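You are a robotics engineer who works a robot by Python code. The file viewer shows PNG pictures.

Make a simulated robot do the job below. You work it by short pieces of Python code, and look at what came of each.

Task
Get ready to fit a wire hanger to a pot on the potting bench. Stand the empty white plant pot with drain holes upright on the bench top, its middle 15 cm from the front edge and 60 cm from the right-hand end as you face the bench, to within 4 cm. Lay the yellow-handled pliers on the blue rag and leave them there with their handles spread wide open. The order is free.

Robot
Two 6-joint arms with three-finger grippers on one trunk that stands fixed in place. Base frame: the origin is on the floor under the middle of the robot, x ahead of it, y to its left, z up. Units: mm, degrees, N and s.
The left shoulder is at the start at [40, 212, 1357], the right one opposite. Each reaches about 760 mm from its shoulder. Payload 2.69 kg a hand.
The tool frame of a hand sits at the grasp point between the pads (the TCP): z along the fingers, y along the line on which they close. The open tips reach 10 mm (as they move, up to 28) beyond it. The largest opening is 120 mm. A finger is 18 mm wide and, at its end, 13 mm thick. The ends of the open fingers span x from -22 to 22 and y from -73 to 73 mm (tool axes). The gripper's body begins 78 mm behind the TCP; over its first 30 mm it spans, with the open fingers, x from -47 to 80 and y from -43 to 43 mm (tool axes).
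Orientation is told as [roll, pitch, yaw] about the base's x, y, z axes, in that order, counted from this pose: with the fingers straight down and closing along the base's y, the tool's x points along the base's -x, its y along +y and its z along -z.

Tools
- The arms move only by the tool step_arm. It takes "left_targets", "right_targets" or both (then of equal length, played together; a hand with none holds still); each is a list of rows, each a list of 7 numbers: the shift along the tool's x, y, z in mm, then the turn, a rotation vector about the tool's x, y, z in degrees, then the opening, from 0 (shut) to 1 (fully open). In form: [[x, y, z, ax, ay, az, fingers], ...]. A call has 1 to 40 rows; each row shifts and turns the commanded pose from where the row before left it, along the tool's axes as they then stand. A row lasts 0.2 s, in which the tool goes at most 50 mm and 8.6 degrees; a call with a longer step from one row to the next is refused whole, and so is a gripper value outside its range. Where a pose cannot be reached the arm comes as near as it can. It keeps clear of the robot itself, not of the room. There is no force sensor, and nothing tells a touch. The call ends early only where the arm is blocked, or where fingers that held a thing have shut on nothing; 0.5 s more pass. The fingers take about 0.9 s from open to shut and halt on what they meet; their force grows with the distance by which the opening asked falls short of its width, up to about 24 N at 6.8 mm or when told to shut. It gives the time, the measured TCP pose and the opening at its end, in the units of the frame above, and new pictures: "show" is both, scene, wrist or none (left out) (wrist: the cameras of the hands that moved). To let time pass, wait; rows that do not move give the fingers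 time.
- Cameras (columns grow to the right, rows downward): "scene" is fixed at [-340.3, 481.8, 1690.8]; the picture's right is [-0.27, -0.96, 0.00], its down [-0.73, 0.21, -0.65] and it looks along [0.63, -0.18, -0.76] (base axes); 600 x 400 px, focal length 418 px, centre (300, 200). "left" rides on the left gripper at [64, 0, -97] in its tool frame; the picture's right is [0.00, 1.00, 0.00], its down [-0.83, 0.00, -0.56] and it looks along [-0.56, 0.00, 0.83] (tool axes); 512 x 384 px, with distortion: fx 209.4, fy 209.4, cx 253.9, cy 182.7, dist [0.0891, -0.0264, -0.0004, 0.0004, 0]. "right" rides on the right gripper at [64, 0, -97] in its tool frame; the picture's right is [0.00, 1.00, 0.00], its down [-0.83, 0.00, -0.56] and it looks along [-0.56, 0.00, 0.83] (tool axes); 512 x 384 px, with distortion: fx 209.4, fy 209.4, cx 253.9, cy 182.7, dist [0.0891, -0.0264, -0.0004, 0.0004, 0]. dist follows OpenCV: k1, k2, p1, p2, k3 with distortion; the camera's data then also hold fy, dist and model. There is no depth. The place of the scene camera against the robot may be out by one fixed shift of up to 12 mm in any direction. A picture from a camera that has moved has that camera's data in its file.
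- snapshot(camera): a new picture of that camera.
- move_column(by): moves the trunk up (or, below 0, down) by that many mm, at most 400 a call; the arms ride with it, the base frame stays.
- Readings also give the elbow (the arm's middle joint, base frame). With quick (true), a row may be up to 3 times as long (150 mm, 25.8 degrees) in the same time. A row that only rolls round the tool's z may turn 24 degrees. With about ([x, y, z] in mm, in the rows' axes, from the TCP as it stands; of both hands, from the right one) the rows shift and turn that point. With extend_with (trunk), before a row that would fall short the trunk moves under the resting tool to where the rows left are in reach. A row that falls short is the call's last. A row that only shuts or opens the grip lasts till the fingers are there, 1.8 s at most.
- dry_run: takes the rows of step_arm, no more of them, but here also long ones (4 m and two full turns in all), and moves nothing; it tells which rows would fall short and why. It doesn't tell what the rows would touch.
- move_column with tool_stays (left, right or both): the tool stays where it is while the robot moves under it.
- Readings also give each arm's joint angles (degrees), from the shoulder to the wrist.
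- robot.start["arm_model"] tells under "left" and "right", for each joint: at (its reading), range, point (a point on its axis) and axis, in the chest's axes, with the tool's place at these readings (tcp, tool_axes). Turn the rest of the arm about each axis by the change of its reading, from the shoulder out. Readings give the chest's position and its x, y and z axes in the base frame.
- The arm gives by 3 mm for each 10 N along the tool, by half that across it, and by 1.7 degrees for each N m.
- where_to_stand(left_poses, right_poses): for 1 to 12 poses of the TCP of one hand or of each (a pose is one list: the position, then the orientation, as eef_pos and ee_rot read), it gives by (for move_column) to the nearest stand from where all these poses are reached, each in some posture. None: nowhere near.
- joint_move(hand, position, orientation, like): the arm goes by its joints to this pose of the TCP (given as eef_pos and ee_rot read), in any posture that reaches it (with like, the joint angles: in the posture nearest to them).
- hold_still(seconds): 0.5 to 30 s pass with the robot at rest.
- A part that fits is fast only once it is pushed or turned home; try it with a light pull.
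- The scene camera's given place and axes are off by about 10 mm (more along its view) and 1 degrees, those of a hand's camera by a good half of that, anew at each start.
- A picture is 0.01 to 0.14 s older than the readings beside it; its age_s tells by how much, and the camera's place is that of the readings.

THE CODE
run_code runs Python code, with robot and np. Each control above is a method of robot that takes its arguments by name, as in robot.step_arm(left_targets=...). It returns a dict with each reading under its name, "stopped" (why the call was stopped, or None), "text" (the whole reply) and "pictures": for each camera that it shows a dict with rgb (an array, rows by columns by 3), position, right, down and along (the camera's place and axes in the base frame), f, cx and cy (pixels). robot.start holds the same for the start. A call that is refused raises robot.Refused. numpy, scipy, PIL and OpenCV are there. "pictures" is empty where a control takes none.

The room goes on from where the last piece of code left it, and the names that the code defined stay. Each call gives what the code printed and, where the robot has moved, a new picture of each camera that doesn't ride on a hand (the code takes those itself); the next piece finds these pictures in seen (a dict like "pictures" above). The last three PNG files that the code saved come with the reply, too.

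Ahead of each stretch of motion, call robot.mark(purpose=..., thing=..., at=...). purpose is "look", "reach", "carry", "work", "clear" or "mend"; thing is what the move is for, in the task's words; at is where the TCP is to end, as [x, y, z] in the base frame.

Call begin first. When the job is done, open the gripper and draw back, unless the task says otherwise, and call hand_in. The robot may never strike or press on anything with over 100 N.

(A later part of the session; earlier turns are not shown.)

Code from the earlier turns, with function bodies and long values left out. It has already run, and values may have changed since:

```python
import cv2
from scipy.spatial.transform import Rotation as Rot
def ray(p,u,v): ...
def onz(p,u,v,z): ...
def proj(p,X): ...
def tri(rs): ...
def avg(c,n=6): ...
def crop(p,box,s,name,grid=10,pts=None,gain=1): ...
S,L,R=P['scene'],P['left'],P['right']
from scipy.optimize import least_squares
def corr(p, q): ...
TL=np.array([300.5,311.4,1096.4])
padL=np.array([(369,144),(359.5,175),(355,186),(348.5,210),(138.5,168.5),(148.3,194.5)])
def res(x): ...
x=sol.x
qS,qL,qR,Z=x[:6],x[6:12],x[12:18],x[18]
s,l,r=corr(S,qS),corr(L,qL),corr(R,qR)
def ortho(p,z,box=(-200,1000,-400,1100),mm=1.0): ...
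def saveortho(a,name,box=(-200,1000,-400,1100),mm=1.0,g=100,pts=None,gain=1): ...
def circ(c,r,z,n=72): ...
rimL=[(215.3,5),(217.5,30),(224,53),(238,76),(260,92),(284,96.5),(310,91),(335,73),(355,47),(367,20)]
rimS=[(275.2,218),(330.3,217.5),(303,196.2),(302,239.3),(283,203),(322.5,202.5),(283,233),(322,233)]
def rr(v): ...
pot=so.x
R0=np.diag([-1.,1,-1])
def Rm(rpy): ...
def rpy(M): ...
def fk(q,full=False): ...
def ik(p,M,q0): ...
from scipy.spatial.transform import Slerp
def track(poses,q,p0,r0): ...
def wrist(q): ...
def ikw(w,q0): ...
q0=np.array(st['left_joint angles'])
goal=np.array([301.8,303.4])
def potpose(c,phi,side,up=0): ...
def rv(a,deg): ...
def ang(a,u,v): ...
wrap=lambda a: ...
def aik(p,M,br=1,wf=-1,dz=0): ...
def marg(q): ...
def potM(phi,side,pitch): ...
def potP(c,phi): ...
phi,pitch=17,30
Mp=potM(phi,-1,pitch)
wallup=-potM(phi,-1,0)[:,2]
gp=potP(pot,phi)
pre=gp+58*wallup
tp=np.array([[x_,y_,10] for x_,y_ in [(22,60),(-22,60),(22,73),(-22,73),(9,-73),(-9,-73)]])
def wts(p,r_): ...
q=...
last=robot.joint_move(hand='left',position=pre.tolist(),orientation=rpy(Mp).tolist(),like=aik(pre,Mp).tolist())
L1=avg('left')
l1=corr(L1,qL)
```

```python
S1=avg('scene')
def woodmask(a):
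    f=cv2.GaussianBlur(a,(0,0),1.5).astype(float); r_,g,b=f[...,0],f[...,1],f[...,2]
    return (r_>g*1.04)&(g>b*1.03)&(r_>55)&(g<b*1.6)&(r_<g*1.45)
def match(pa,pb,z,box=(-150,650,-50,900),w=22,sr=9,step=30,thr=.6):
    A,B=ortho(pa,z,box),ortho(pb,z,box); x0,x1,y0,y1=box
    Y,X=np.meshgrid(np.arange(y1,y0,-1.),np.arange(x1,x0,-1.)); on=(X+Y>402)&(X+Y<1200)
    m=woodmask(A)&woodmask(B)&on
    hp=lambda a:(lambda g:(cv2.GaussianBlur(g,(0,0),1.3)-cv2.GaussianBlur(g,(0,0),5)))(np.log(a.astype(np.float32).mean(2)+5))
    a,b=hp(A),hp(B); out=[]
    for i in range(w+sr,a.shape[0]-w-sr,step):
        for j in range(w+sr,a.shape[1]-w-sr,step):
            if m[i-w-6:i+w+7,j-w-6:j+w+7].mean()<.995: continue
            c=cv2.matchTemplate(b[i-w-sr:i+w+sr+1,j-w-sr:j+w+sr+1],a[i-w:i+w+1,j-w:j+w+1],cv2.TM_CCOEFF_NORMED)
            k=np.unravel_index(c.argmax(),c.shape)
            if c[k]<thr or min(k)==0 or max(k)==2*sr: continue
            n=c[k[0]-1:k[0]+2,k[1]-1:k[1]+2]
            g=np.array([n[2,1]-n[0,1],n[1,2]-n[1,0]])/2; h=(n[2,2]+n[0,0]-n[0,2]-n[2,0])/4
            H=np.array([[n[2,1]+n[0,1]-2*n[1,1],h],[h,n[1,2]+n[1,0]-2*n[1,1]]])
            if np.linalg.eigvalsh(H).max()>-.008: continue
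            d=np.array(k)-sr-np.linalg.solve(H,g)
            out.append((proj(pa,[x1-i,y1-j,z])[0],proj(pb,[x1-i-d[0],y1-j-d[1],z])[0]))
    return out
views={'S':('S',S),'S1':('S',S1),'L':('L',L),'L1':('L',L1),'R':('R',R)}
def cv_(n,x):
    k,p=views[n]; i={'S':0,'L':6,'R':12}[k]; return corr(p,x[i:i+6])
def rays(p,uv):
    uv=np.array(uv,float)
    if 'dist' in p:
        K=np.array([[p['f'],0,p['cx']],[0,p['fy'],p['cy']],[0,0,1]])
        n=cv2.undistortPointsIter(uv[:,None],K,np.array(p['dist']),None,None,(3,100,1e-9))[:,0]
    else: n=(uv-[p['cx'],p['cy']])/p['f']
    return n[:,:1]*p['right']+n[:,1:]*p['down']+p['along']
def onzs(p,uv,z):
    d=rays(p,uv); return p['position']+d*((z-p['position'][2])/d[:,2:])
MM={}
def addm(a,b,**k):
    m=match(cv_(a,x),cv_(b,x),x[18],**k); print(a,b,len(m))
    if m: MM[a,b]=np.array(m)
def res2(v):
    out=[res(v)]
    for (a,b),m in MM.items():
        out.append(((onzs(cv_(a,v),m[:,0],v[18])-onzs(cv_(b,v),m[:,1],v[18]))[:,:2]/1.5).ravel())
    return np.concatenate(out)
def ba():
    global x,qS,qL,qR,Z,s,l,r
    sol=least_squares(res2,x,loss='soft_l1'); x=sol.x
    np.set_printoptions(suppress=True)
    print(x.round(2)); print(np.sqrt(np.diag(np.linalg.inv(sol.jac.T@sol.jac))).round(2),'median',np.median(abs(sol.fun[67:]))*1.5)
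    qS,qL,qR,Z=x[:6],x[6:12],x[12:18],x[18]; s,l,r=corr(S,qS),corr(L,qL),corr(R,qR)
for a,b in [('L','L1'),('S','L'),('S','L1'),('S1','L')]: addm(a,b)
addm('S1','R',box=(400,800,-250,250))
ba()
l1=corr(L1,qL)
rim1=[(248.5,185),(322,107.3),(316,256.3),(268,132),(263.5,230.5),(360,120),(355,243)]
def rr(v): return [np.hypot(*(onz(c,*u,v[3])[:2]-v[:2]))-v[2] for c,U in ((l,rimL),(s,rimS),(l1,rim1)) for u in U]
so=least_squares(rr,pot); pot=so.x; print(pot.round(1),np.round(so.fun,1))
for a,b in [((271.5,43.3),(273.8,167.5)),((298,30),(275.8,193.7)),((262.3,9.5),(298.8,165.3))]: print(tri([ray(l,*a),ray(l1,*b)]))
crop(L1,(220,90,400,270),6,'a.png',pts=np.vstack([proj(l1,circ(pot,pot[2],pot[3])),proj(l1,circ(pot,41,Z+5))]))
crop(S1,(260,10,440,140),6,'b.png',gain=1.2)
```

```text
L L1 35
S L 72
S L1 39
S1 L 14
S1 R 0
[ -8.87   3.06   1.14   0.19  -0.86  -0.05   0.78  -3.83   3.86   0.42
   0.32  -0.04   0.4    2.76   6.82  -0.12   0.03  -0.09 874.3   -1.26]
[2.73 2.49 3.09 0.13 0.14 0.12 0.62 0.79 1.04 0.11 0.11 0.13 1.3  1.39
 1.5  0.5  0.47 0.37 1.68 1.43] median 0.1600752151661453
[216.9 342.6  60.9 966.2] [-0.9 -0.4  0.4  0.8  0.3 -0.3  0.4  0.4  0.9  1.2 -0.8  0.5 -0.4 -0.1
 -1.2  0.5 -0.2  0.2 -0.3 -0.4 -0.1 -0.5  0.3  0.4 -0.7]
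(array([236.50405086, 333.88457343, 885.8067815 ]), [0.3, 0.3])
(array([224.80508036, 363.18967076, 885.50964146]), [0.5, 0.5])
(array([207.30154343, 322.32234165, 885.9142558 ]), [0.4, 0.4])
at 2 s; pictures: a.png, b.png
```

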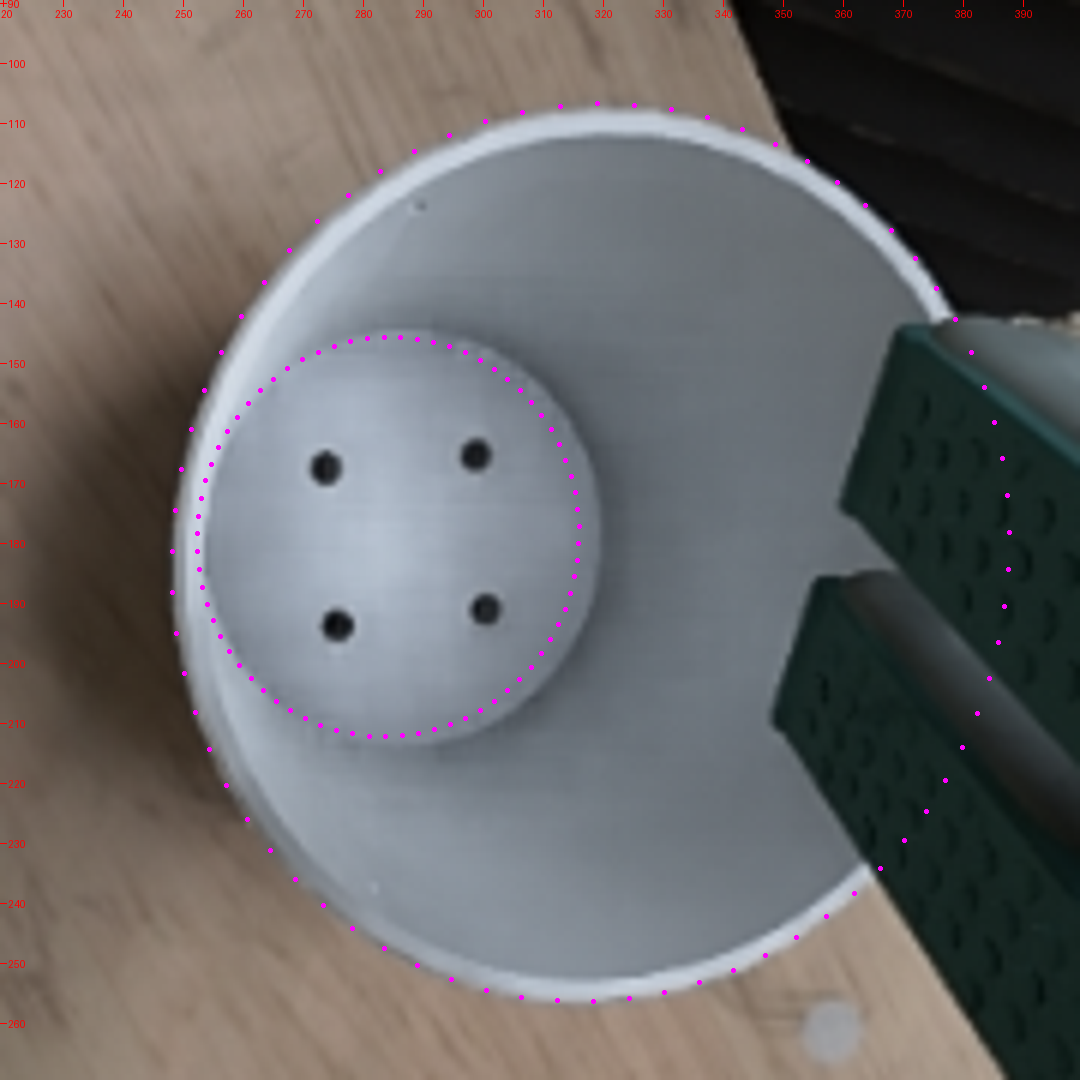

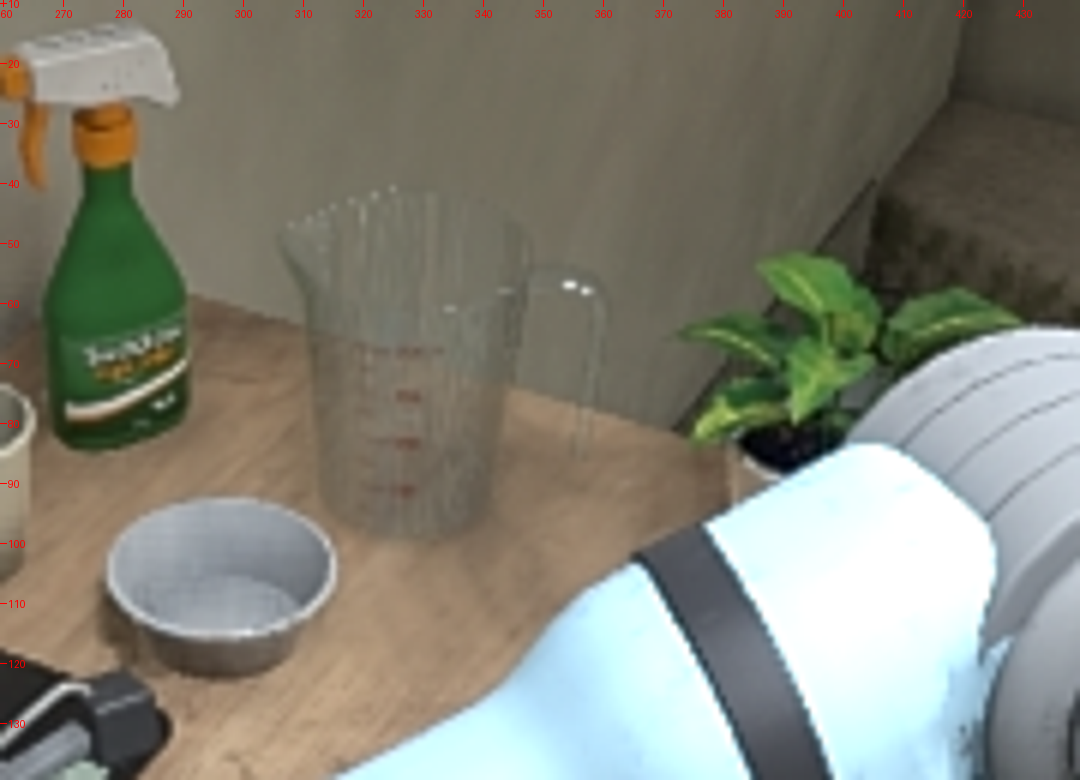

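```python
from scipy.interpolate import PchipInterpolator
def cur(): return np.array(last['left_eef_pos'],float),Rm(last['left_ee_rot'])
def torows(poses,start=None):
    p,M=start or cur(); rows=[]
    for p2,M2,g in poses:
        rows.append([*map(float,M.T@(p2-p)),*map(float,np.degrees(Rot.from_matrix(M.T@M2).as_rotvec())),float(np.clip(g,0,1))]); p,M=p2,M2
    return rows
def path(keys,g0,start=None):
    # keys: (rows to get there, position, matrix, opening); one smooth curve through all
    p,M=start or cur(); t=np.r_[0,np.cumsum([k[0] for k in keys])]
    tt=np.r_[-1,t,t[-1]+1]; pad=lambda a:np.array([a[0],*a,a[-1]])
    f=PchipInterpolator(tt,pad([p]+[np.array(k[1],float) for k in keys])); sl=Slerp(t,Rot.from_matrix([M]+[k[2] for k in keys]))
    return [(f(i),sl(i).as_matrix(),np.interp(i,t,[g0]+[k[3] for k in keys])) for i in range(1,t[-1]+1)]
def check(poses,dz=None):
    if dz is None: dz=last['chest position'][2]-1356.5
    for p,M,g in poses:
        q=aik(p,M,dz=dz); print(p.round(),rpy(M).round(),round(g,2),None if q is None else np.delete(q,2).round(),round(marg(q)))
def go(poses,start=None):
    global last
    last=robot.step_arm(left_targets=torows(poses,start)); show()
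def show():
    print({k:last[k] for k in ['stopped','t','left_eef_pos','left_ee_rot','left_opening','left_joint angles','chest position','right_eef_pos']})
def grip(g):
    global last
    last=robot.step_arm(left_targets=[[0,0,0,0,0,0,g]]); show()
gp=potP([216.5,342.7],phi)-[0,0,2]
ps=path([(4,gp,Mp,.28)],1); check(ps)
print(robot.dry_run(left_targets=torows(ps))['text'])
rows=torows(ps)+[[0,0,0,0,0,0,0]]
last=robot.step_arm(left_targets=rows); show()
L2=avg('left'); l2=corr(L2,qL)
crop(L2,(0,0,512,384),2,'a.png',grid=20,gain=1.2,pts=np.vstack([proj(l2,circ(pot,pot[2],pot[3])),proj(l2,[[236.5,333.9,885.8],[224.8,363.2,885.5],[207.3,322.3,885.9]])]))
```

```text
[ 280.  363. 1009.] [ 13.  30. 113.] 0.82 [-11.  67.  98.  99. -80. 112.] 15
[275. 361. 989.] [ 13.  29. 113.] 0.64 [-11.  64.  96.  95. -81. 110.] 18
[271. 359. 968.] [ 13.  29. 113.] 0.46 [-11.  60.  94.  92. -81. 108.] 22
[269. 359. 959.] [ 13.  29. 113.] 0.28 [-11.  59.  93.  90. -81. 107.] 23
every row is in reach
{'stopped': None, 't': 4.0, 'left_eef_pos': [270.4, 359.0, 959.0], 'left_ee_rot': [12.4, 29.5, 113.1], 'left_opening': 11.9, 'left_joint angles': [-11.1, 58.3, 0.0, 92.9, 89.9, -81.2, 107.1], 'chest position': [0.7, 0.6, 1356.4], 'right_eef_pos': [552.7, -212.0, 1135.9]}
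at 4 s; pictures: scene, a.png
```

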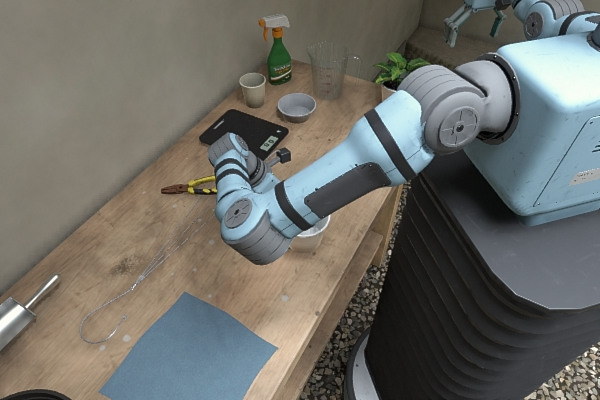

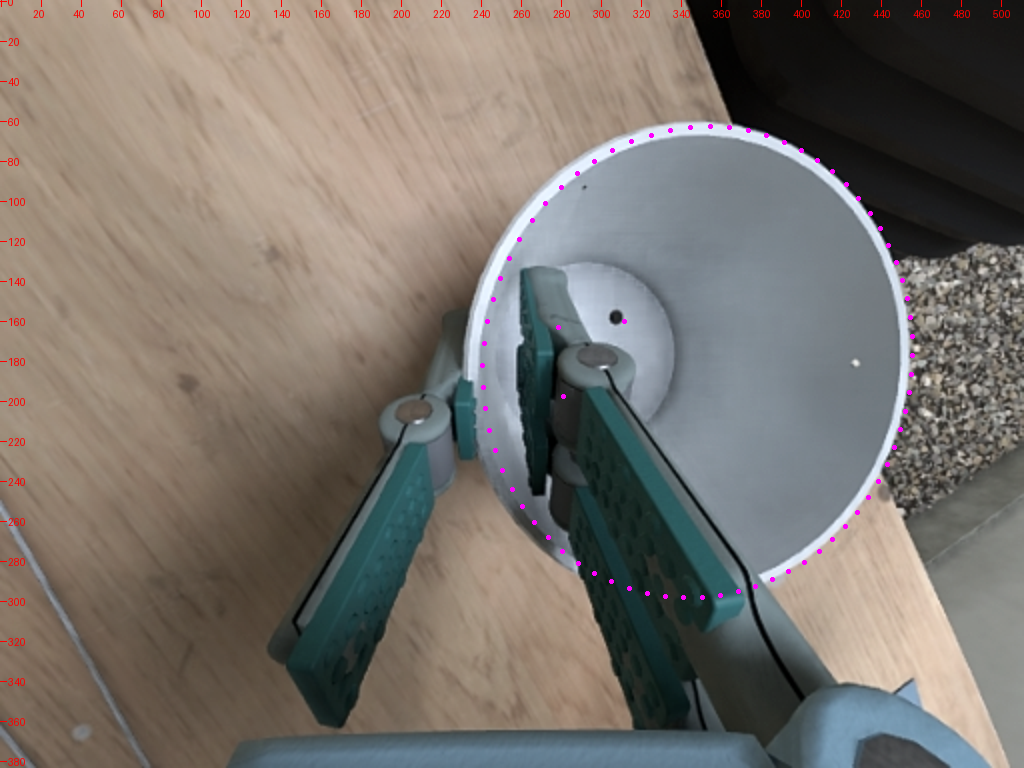

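```python
def bench():
    s1=corr(S1,qS); l1=corr(L1,qL)
    fe=np.array([onz(r,245.5,129,Z),onz(r,300,72.5,Z),onz(l,139.5,5,Z),onz(l,73.5,124,Z),onz(l,17,225,Z),onz(s,270,399,Z),onz(s,319,315,Z),onz(l1,307.5,10,Z),onz(l1,350,112,Z)])[:,:2]
    re=np.array([onz(r,245.5,129,Z),onz(r,286,171,Z),onz(r,342,223,Z),onz(l,88,289,Z),onz(l,143,308,Z),onz(s1,371,80.5,Z),onz(s1,346,73.8,Z),onz(s1,292,58.5,Z)])[:,:2]
    c=fe.mean(0); u=np.linalg.svd(fe-c)[2][0]; u*=np.sign(u[1]); n=np.array([u[1],-u[0]])
    print('front resid',((fe-c)@n).round(1),'end',((re-c)@u).round(1))
    return c+u*np.median((re-c)@u),u,n
cor,bu,bn=bench(); goal=cor+600*bu+150*bn; print(cor,bu,goal)
potnow=np.array([218.7,343.2])
g0,Mg=cur(); d=np.r_[goal-potnow,0]; gplace=g0+d
ps=path([(2,g0+.12*d+[0,0,20],Mg,0),(2,g0+.6*d+[0,0,26],Mg,0),(3,gplace+[0,0,9],Mg,0)],0); check(ps)
robot.mark(purpose='carry',thing='empty white plant pot with drain holes',at=gplace.round().tolist())
go(ps)
L3=avg('left'); l3=corr(L3,qL)
crop(L3,(0,0,512,384),2,'a.png',grid=20,gain=1.2,pts=proj(l3,circ(goal,pot[2],pot[3]+9)))
```

```text
front resid [-0.5 -1.8  0.4 -1.3  1.8 -0.3 -1.7  1.9  1.6] end [-473.3 -478.  -477.5 -476.7 -471.7 -482.  -478.3 -474.6]
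[ 623.39052796 -228.24033001] [-0.71076266  0.7034319 ] [302.44771402 300.43320836]
[273. 357. 968.] [ 12.  29. 113.] 0.0 [-11.  59.  94.  91. -81. 109.] 23
[280. 354. 979.] [ 12.  29. 113.] 0.0 [ -9.  60.  95.  91. -83. 111.] 22
[299. 344. 983.] [ 12.  29. 113.] 0.0 [ -2.  55.  94.  87. -89. 113.] 26
[321. 333. 985.] [ 12.  29. 113.] 0.0 [  4.  49.  92.  81. -94. 114.] 21
[336. 326. 981.] [ 12.  29. 113.] 0.0 [  9.  45.  89.  77. -98. 114.] 17
[349. 319. 972.] [ 12.  29. 113.] 0.0 [ 12.  41.  86.  73. -99. 112.] 16
[354. 316. 968.] [ 12.  29. 113.] 0.0 [  13.   39.   84.   71. -100.  111.] 15
{'stopped': None, 't': 5.9, 'left_eef_pos': [353.5, 316.4, 965.9], 'left_ee_rot': [12.4, 29.4, 113.0], 'left_opening': 11.9, 'left_joint angles': [12.9, 39.3, 0.0, 84.0, 70.5, -99.6, 111.0], 'chest position': [1.0, 0.5, 1356.4], 'right_eef_pos': [553.0, -212.0, 1135.7]}
at 6 s; pictures: scene, a.png
```

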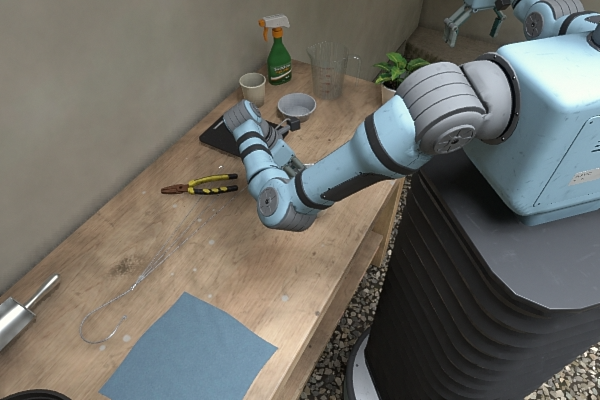

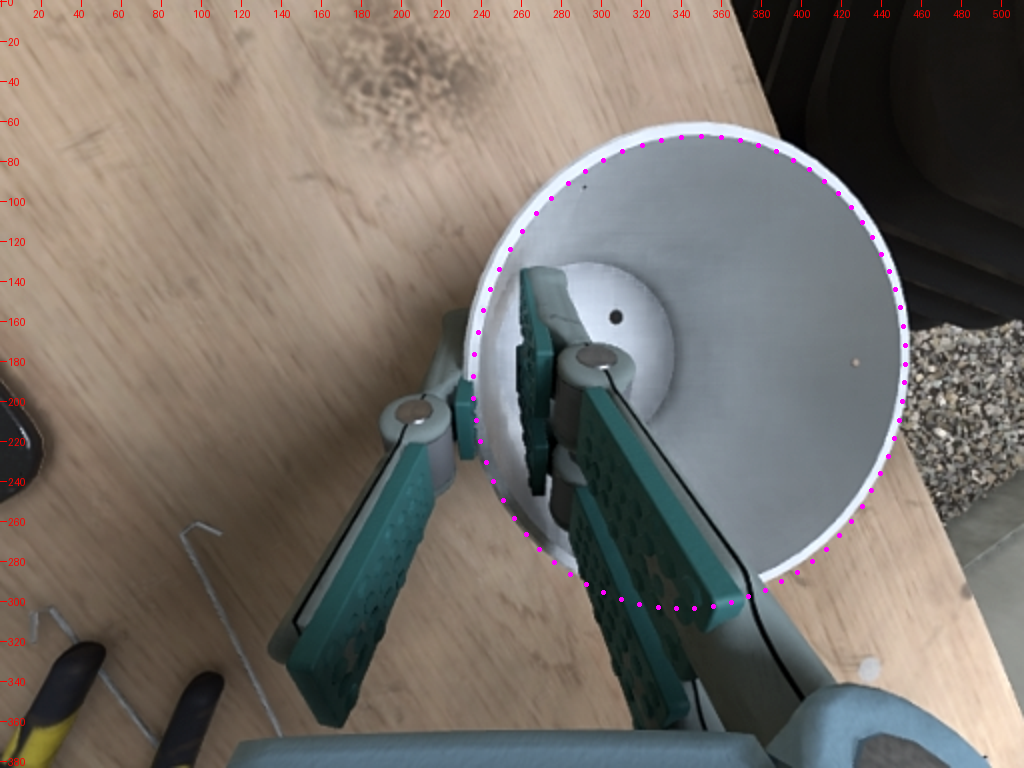

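```python
p,M=cur()
rows=torows(path([(2,p+[0,0,-8],M,0)],0))
last=robot.step_arm(left_targets=rows); show()
robot.mark(purpose='clear',thing='empty white plant pot with drain holes',at=(p+55*wallup).round().tolist())
grip(.35)
L4=avg('left'); views['L2']=('L',L2); views['L4']=('L',L4)
for a,b in [('L','L2'),('L1','L2'),('L','L4'),('L1','L4'),('L2','L4'),('S','L4')]: addm(a,b)
ba(); l4=corr(L4,qL); s1=corr(S1,qS)
crop(L4,(0,0,512,384),2,'a.png',grid=20,gain=1.2,pts=proj(l4,circ(goal,pot[2],pot[3])))
box=(400,540,420,680)
saveortho(ortho(s,Z+10,box,.25),'b.png',box,.25,20,gain=1.4)
saveortho(ortho(l4,Z+10,box,.25),'c.png',box,.25,20,gain=1.6)
for a,b in [((405,100),(391.5,80)),((441,141),(375,83)),((281,193),(429,62.5)),((320,226),(386,53.5))]: print(tri([ray(r,*a),ray(s1,*b)]))
```

```text
{'stopped': None, 't': 6.5, 'left_eef_pos': [353.5, 313.6, 956.8], 'left_ee_rot': [12.5, 29.5, 113.1], 'left_opening': 11.9, 'left_joint angles': [12.5, 38.6, 0.0, 82.9, 69.8, -98.8, 109.8], 'chest position': [0.9, 0.6, 1356.4], 'right_eef_pos': [552.9, -212.0, 1135.8]}
{'stopped': None, 't': 7.3, 'left_eef_pos': [353.6, 313.7, 956.7], 'left_ee_rot': [12.5, 29.5, 113.1], 'left_opening': 41.6, 'left_joint angles': [12.6, 38.6, 0.0, 82.7, 69.7, -98.9, 109.8], 'chest position': [0.7, 0.5, 1356.4], 'right_eef_pos': [552.7, -212.0, 1135.9]}
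L L2 14
L1 L2 10
L L4 13
L1 L4 6
L2 L4 0
S L4 10
[ -9.75   4.95   3.22   0.31  -0.82   0.05   1.02  -5.07   3.55   0.19
   0.28   0.05   0.4    2.46   7.28  -0.11   0.03  -0.09 875.26  -1.82]
[2.55 2.33 2.53 0.12 0.14 0.11 0.63 0.73 1.14 0.1  0.1  0.12 1.3  1.44
 1.62 0.5  0.47 0.37 1.6  1.6 ] median 0.23674532562435502
(array([ 568.8292676 ,  -36.0786046 , 1000.23896369]), [28.1, 28.1])
(array([603.79719715,  13.37858772, 991.03302899]), [10.1, 10.1])
(array([ 660.66959726, -175.53359778, 1002.65865897]), [1.2, 1.2])
(array([768.61234863, -92.26533512, 973.12335311]), [11.9, 11.9])
at 7 s; pictures: scene, a.png, b.png, c.png
```

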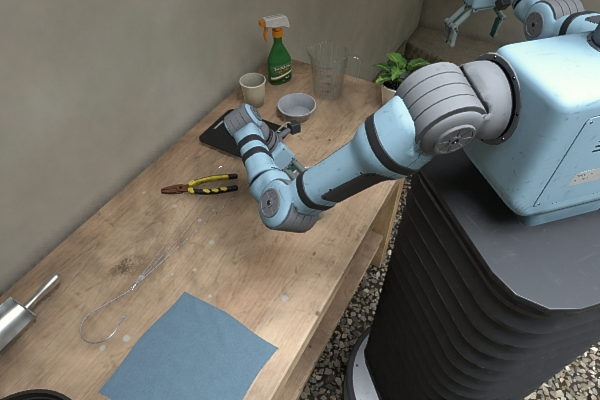

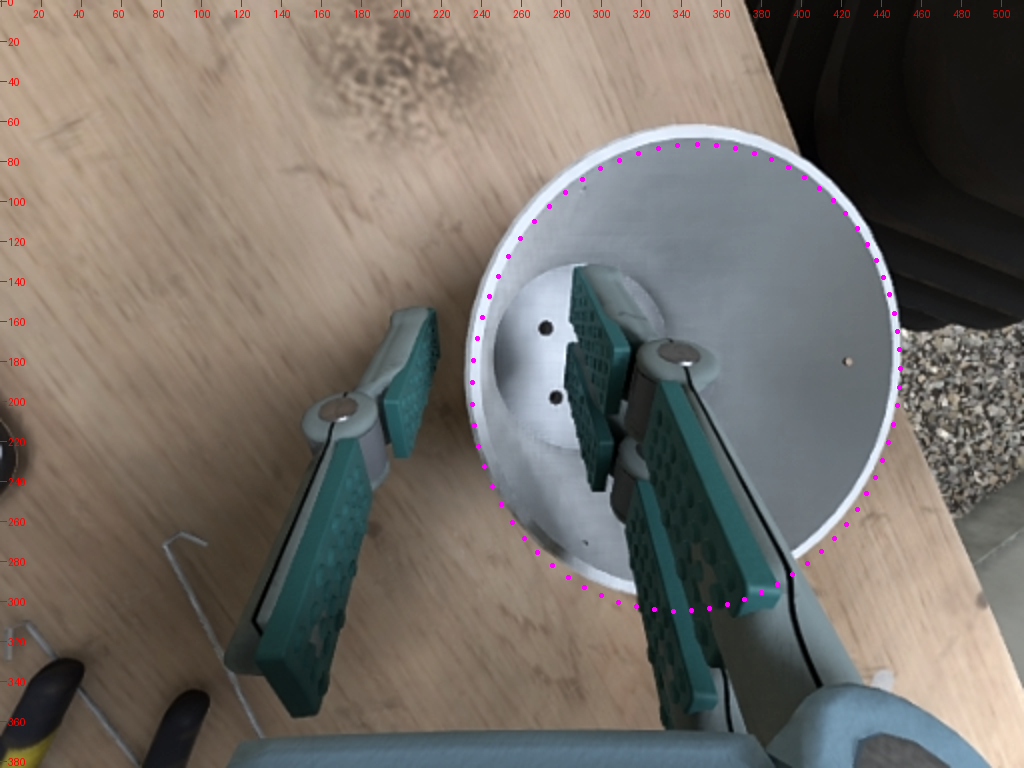

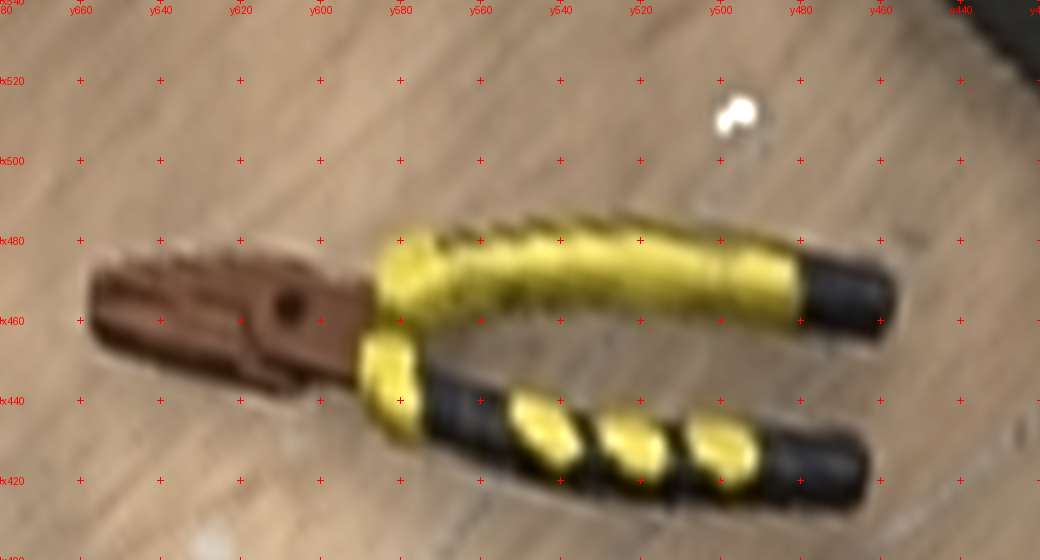

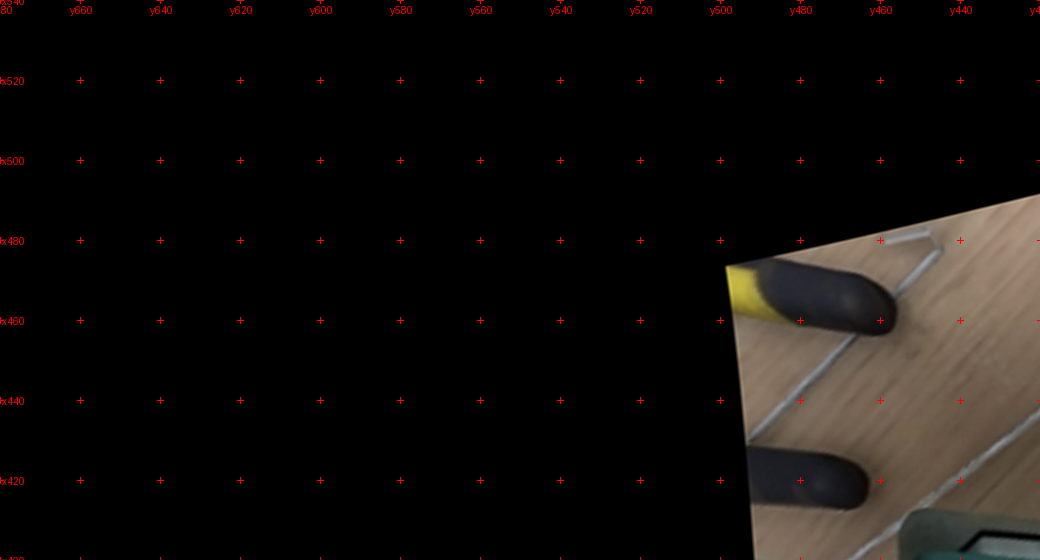

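```python
p,M=cur(); Mk=Rm([0,-10,84]); sl=Slerp([0,1],Rot.from_matrix([M,Mk]))
prek=np.array([450,530,985.])
ps=path([(3,p+58*wallup,M,.35),(3,[410,420,1018],sl(.5).as_matrix(),.55),(4,prek,Mk,.72)],.35); check(ps)
dr=robot.dry_run(left_targets=torows(ps)); print(dr['text'])
```

```text
[355. 314. 971.] [ 12.  29. 113.] 0.35 [  13.   39.   84.   71. -100.  112.] 15
[359. 315. 998.] [ 12.  29. 113.] 0.35 [  15.   41.   87.   74. -103.  116.] 12
[ 364.  317. 1014.] [ 12.  29. 113.] 0.35 [  17.   42.   88.   75. -105.  117.] 10
[ 376.  338. 1016.] [  9.  23. 107.] 0.42 [  22.   40.   86.   66. -110.  111.] 5
[ 394.  380. 1017.] [  6.  17. 102.] 0.48 [  29.   39.   78.   55. -113.   99.] 2
[ 410.  420. 1018.] [ 3. 10. 97.] 0.55 [  34.   38.   70.   43. -112.   88.] 3
[ 423.  454. 1013.] [ 2.  5. 94.] 0.59 [  39.   38.   61.   34. -108.   77.] 7
[ 436.  490. 1002.] [ 1.  0. 90.] 0.64 [  44.   37.   50.   26. -101.   67.] 14
[446. 519. 990.] [ 0. -5. 87.] 0.68 [ 48.  36.  40.  18. -92.  60.] 20
[450. 530. 985.] [ -0. -10.  84.] 0.72 [ 46.  35.  43.  15. -89.  59.] 23
every row is in reach
at 7 s; pictures: scene
```

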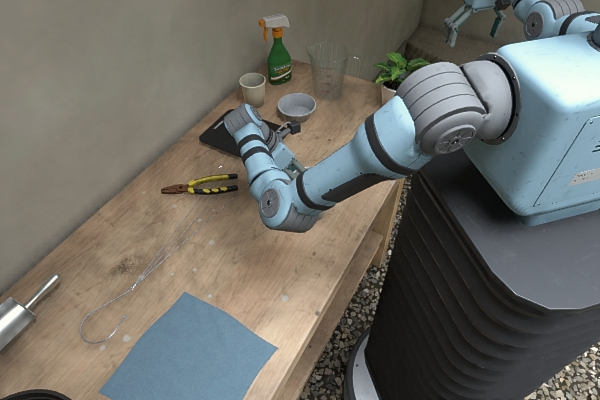

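```python
robot.mark(purpose='reach',thing='yellow-handled pliers',at=[451,537,906])
go(ps)
L5=avg('left'); views['L5']=('L',L5)
for a in ['L','L1','L2','L4','S']: addm(a,'L5',w=16,step=20)
ba(); l5=corr(L5,qL)
crop(L5,(0,0,512,384),3,'a.png',grid=20,gain=1.2)
box=(380,540,420,680)
saveortho(ortho(l5,Z+10,box,.25),'b.png',box,.25,20,gain=1.4)
```

```text
{'stopped': None, 't': 9.9, 'left_eef_pos': [449.4, 532.8, 988.2], 'left_ee_rot': [0.4, -10.0, 84.0], 'left_opening': 86.8, 'left_joint angles': [47.0, 35.1, 0.0, 41.7, 14.5, -89.1, 58.3], 'chest position': [0.5, 0.3, 1356.4], 'right_eef_pos': [552.6, -212.2, 1136.0]}
L L5 14
L1 L5 6
L2 L5 0
L4 L5 0
S L5 49
[-10.63   5.03   0.73   0.29  -0.77   0.1    0.28  -5.57   3.83   0.11
   0.33   0.15   0.39   2.02   7.98  -0.1    0.03  -0.09 873.91  -2.67]
[2.08 1.65 1.41 0.08 0.1  0.05 0.43 0.43 0.55 0.06 0.06 0.06 1.3  1.32
 1.39 0.5  0.47 0.37 1.06 1.24] median 0.2168278487536952
at 10 s; pictures: scene, a.png, b.png
```

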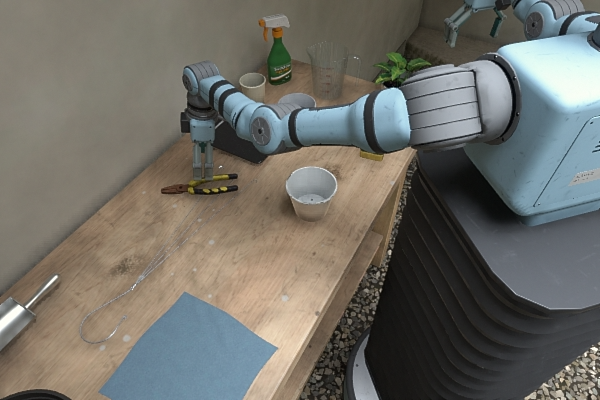

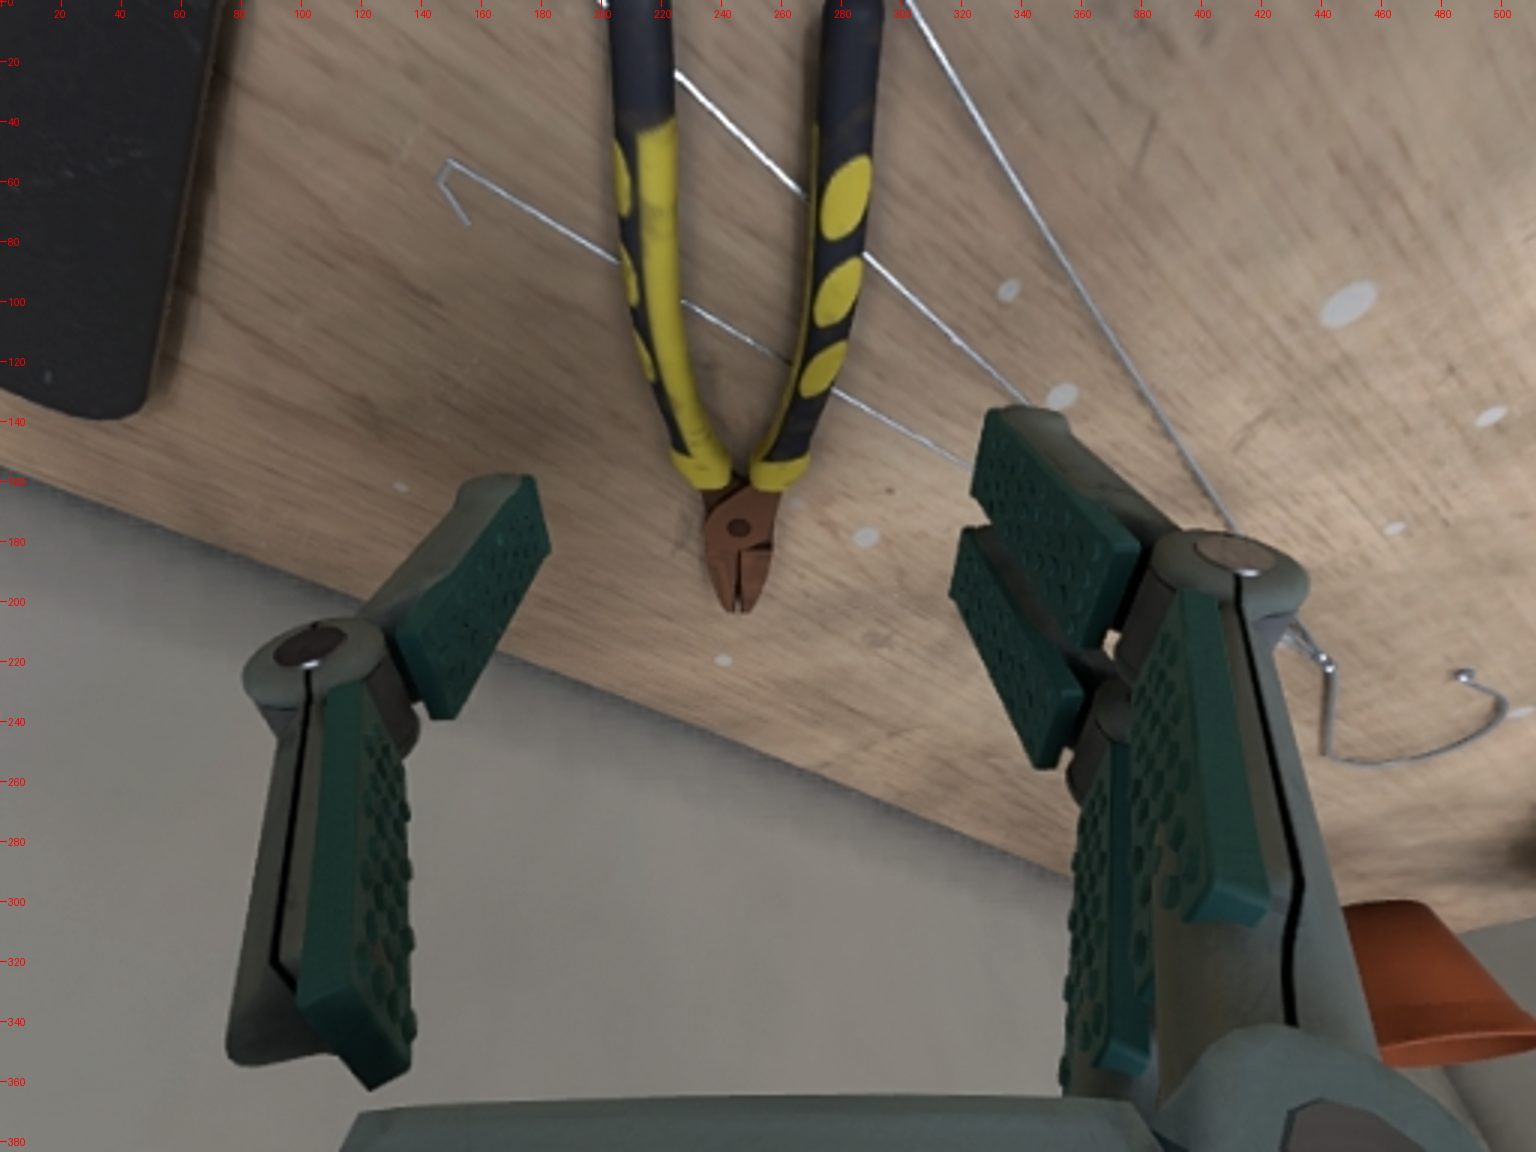

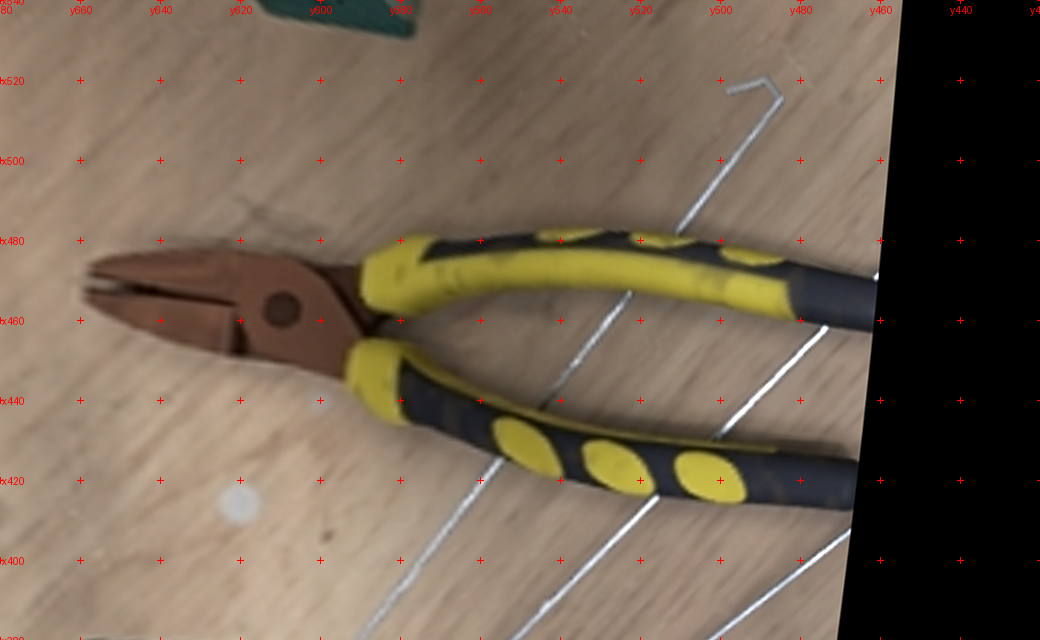

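```python
def tipreach(cam,p,M,op,uvs):
    o=[]
    for u,sg in uvs:
        a,d=ray(cam,*u); a=M.T@(a-p); d=M.T@d
        o.append((a+d*(sg*op/2-a[1])/d[1]).round(1))
    return np.array(o)
print(tipreach(l5,*cur(),86.8,[((329,136.5),1),((322.5,164.5),1),((320.5,176),1),((315.5,198),1),((176.5,159),-1),((183,182.5),-1)]))
print(tipreach(l,TL,R0,120,list(zip(padL,[1,1,1,1,-1,-1]))))
last=robot.move_column(by=-70); show()
L6=avg('left'); R6=avg('right'); views['L6']=('L',L6); views['R6']=('R',R6)
for a in ['L','L1','L5','S']: addm(a,'L6',w=14,step=15)
addm('R','R6',box=(400,800,-250,250),w=14,step=15)
ba(); l6=corr(L6,qL); l5=corr(L5,qL)
crop(L6,(0,0,512,384),3,'a.png',grid=20,gain=1.2)
saveortho(ortho(l6,Z+10,box,.25),'b.png',box,.25,20,gain=1.4)
crop(R6,(0,0,512,384),2,'c.png',grid=20)
```

```text
[[ 24.8  43.4  20.2]
 [  7.4  43.4  21.1]
 [ -0.2  43.4  20.6]
 [-17.8  43.4  21.5]
 [  9.  -43.4  26.3]
 [ -8.9 -43.4  27.6]]
[[ 23.7  60.   12.7]
 [  5.5  60.   11.9]
 [ -2.5  60.   12.8]
 [-19.9  60.   11.5]
 [ 12.5 -60.    8.5]
 [ -4.9 -60.    8.9]]
{'stopped': None, 't': 11.2, 'left_eef_pos': [450.0, 531.6, 918.0], 'left_ee_rot': [0.3, -10.1, 83.9], 'left_opening': 86.8, 'left_joint angles': [46.9, 35.2, 0.0, 42.1, 14.5, -89.2, 58.4], 'chest position': [-0.5, -0.3, 1287.4], 'right_eef_pos': [553.1, -212.5, 1067.5]}
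L L6 12
L1 L6 3
L5 L6 52
S L6 59
R R6 49
[-14.18   1.13   4.4    0.17  -0.6    0.17   0.78  -5.2    2.7    0.05
   0.28   0.33   0.36   3.04   6.89   0.04   0.04  -0.08 877.17  -1.35]
[1.71 1.41 0.85 0.07 0.09 0.03 0.31 0.35 0.39 0.05 0.05 0.04 0.9  0.79
 1.19 0.18 0.3  0.33 0.5  1.08] median 0.3701872168722957
at 11 s; pictures: scene, a.png, b.png, c.png
```

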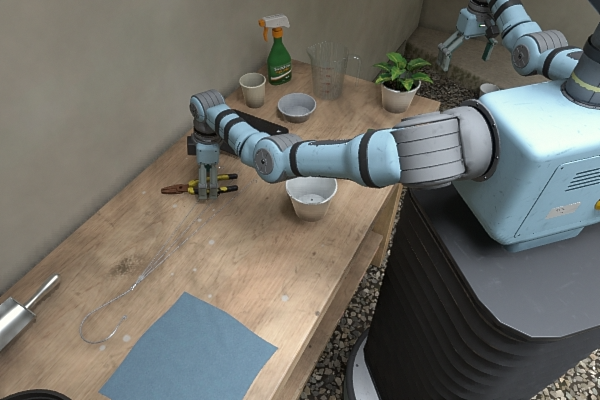

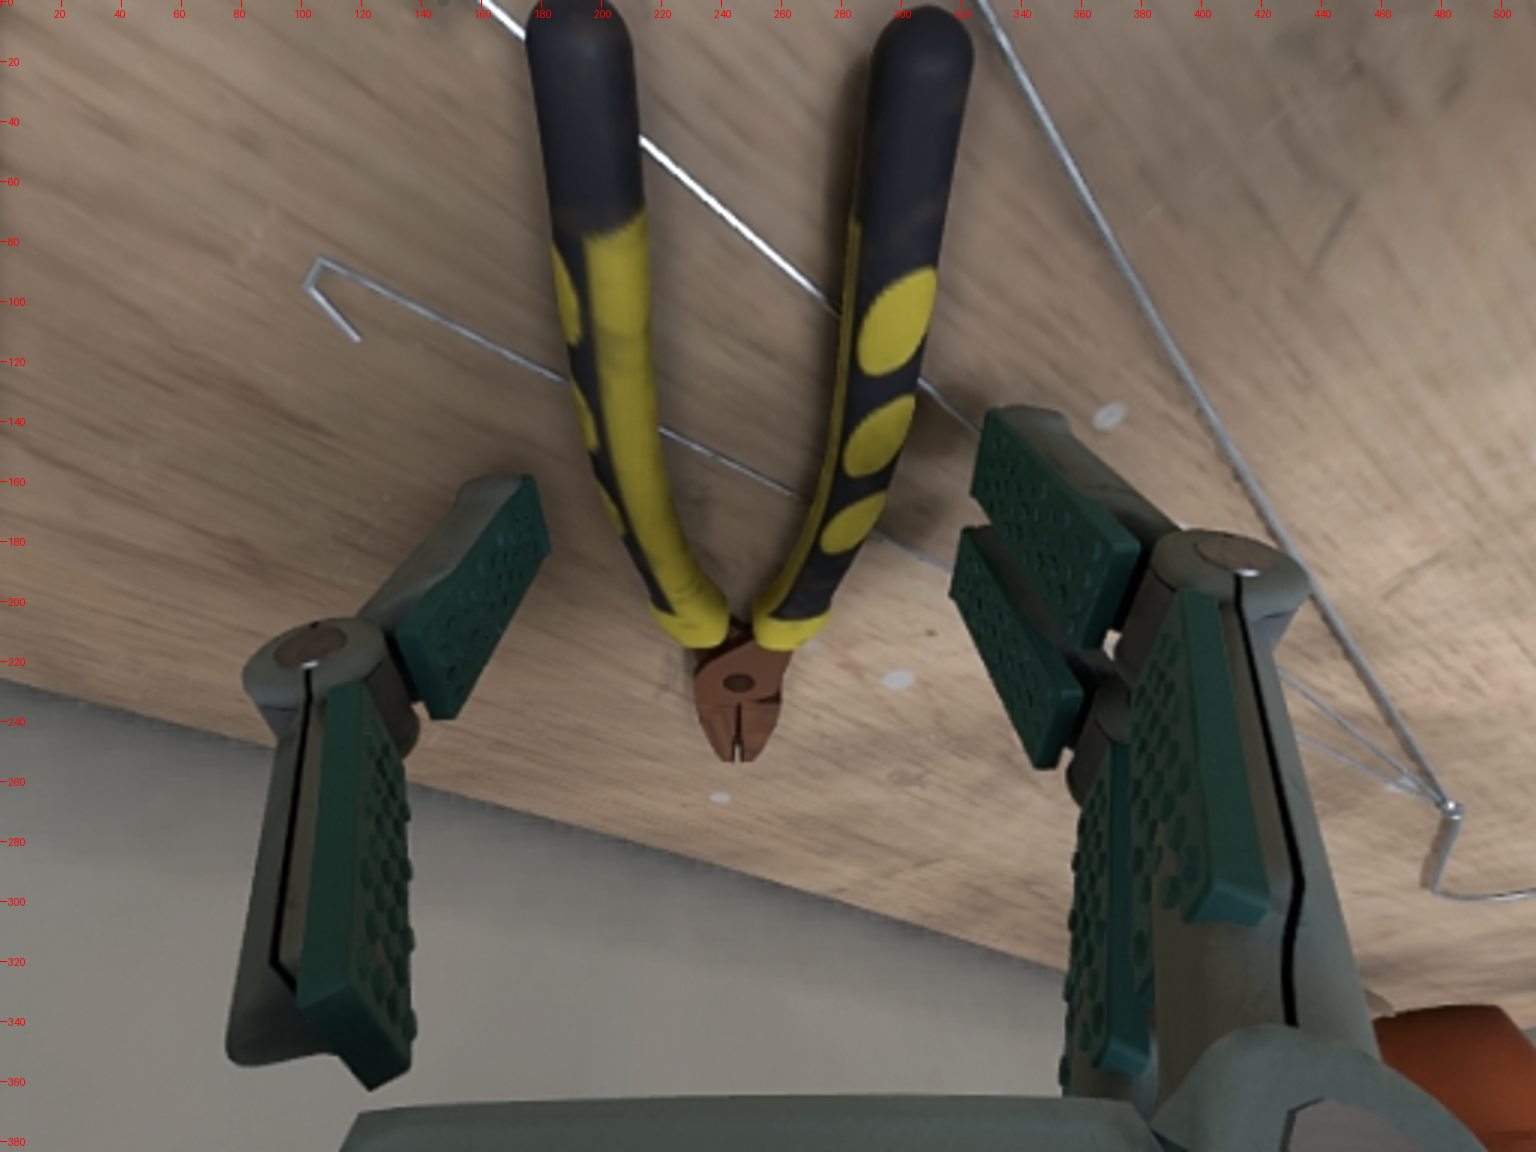

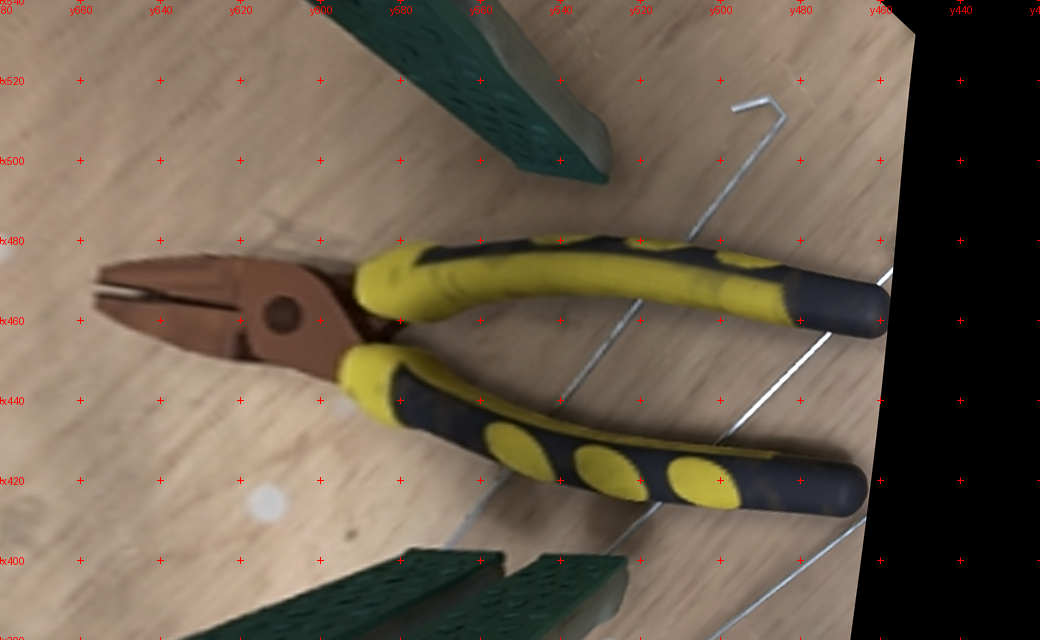

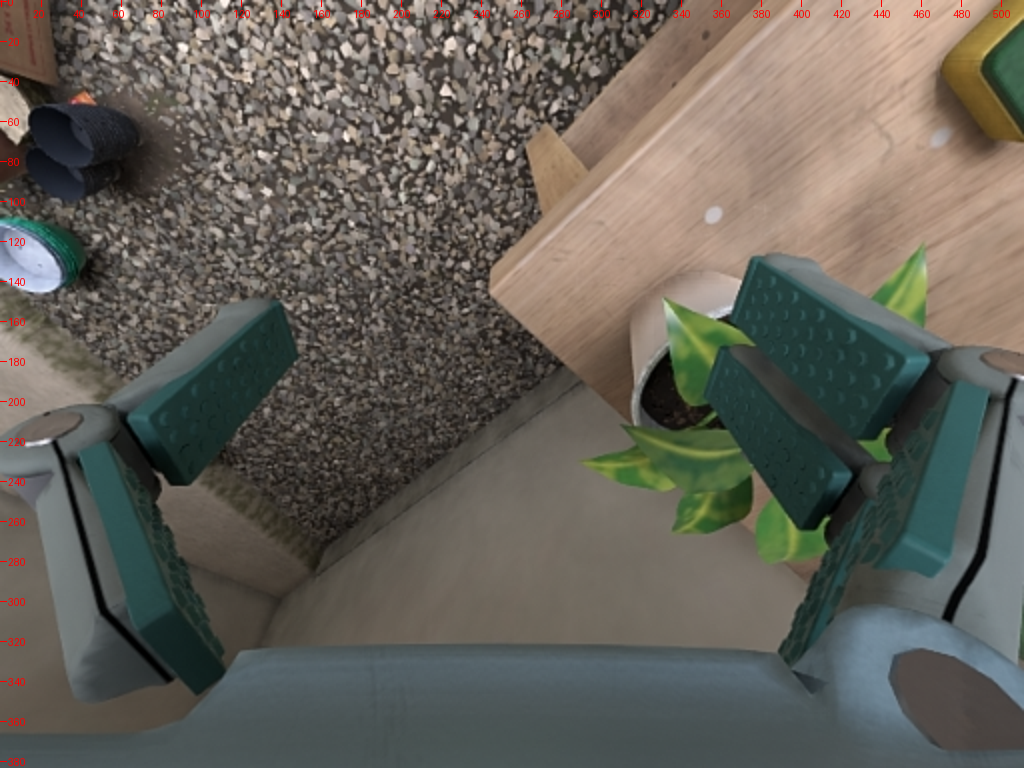

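```python
NORM={}
def nrm(key,p,uv):
    k=(key,len(uv),float(uv.sum()))
    if k not in NORM:
        d=rays(p,uv); NORM[k]=d@np.linalg.inv(np.stack([p['right'],p['down'],p['along']]))
    return NORM[k]
PV={}
def cam(n,v=None,pv=None):
    v=x if v is None else v; pv=PV if pv is None else pv
    c=cv_(n,v); return corr(c,pv[n]) if n in pv else c
def ba2():
    global x,PV,qS,qL,qR,Z,s,l,r
    names=[n for n in views if views[n][0]!='S']
    def f(v):
        pv={n:v[20+6*i:26+6*i] for i,n in enumerate(names)}
        C={n:cam(n,v,pv) for n in views}
        r0=res(v[:20]); r0[19:33]*=.3
        out=[r0]+[pv[n]/[.6,.6,.6,.15,.15,.15] for n in names]
        for (a,b),m in MM.items():
            X=[]
            for j,n in enumerate((a,b)):
                c=C[n]; d=nrm(n,views[n][1],m[:,j])@np.stack([c['right'],c['down'],c['along']]); X.append(c['position']+d*((v[18]-c['position'][2])/d[:,2:]))
            out.append(((X[0]-X[1])[:,:2]/(.8 if a[0]=='S' else .4)).ravel())
        return np.concatenate(out)
    v0=np.r_[x,np.concatenate([PV.get(n,np.zeros(6)) for n in names])]
    so=least_squares(f,v0,loss='soft_l1'); x=so.x[:20]; PV={n:so.x[20+6*i:26+6*i] for i,n in enumerate(names)}
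    sd=np.sqrt(np.diag(np.linalg.inv(so.jac.T@so.jac)))
    print(x.round(2),'Zsd',sd[18].round(2),'med',np.median(abs(so.fun[150:])).round(2)); print({n:PV[n].round(2).tolist() for n in names[-3:]})
    qS,qL,qR,Z=x[:6],x[6:12],x[12:18],x[18]; s,l,r=cam('S'),cam('L'),cam('R')
ba2()
l5,l6=cam('L5'),cam('L6')
tipuv=np.array([(329,136.5),(322.5,164.5),(320.5,176),(315.5,198),(176.5,159),(183,182.5)])
def fittips(c,uv,op):
    p,M=cur(); mod=np.array([[22,1,0],[4,1,0],[-4,1,0],[-22,1,0],[9,-1,0],[-9,-1,0]])*[1,op/2,1]
    so=least_squares(lambda t:(proj(c,(mod+t)@M.T+p)-uv).ravel(),[0,0,20]); print('tips offset',so.x.round(1),so.fun.round(1)); return (mod+so.x)@M.T+p
print(fittips(l6,tipuv,86.8).round(1))
for n,a,b in [('pivot',(245.8,175.6),(245.8,227.2)),('spot',(288.2,178.5),(299,226)),('spot2',(336,96.3),(369.2,138)),('wire',(149.7,53.2),(106,86)),('oval1',(281,65),(298.5,106.5)),('yel',(211.5,44.5),(194,79.5)),('nose',(246,203.5),(245.5,253.5))]:
    print(n,tri([ray(l5,*a),ray(l6,*b)]))
print('pivot S',tri([ray(l5,245.8,175.6),ray(l6,245.8,227.2),ray(s,180.2,186.9)]))
print(tri([ray(r,313,123),ray(cam('R6'),332,148.5)]))
```

```text
[-12.25   3.03   4.38   0.27  -0.76   0.18   1.22  -3.31   2.19   0.17
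   0.29   0.26   0.53   3.96   5.38  -0.01  -0.02  -0.11 878.14   0.55] Zsd 1.44 med 0.16
{'L5': [0.13, 0.15, 0.04, -0.05, 0.08, -0.06], 'L6': [-0.5, -0.36, -0.66, 0.0, 0.03, 0.1], 'R6': [-0.0, 0.07, 0.05, 0.0, -0.0, -0.03]}
tips offset [-1.3  2.3 20.7] [-0.4 -0.5  0.1  0.1 -0.2 -0.1  0.2  0.6  0.4 -0.9 -0.1  1. ]
[[402.6 519.8 894.2]
 [404.5 537.4 897.4]
 [405.4 545.3 898.8]
 [407.3 562.9 901.9]
 [490.3 523.4 896.1]
 [492.2 541.  899.2]]
pivot (array([460.96068076, 607.29767245, 890.14235893]), [0.0, 0.0])
spot (array([411.98089095, 628.48739386, 878.43090549]), [0.1, 0.1])
spot2 (array([371.29646913, 535.33894075, 877.9842322 ]), [0.0, 0.0])
wire (array([517.03557403, 486.59663045, 880.09938283]), [0.1, 0.1])
oval1 (array([420.74168579, 499.34301931, 897.75489099]), [0.2, 0.2])
yel (array([467.32468925, 482.89506175, 895.21905382]), [0.0, 0.0])
nose (array([467.68830485, 656.84394292, 888.18961334]), [0.3, 0.3])
pivot S (array([461.00912845, 607.31935681, 890.22124314]), [0.1, 0.1, 0.2])
(array([ 571.65245106, -144.76719464,  992.45507917]), [0.0, 0.0])
at 11 s; pictures: none, as the robot has not moved
```

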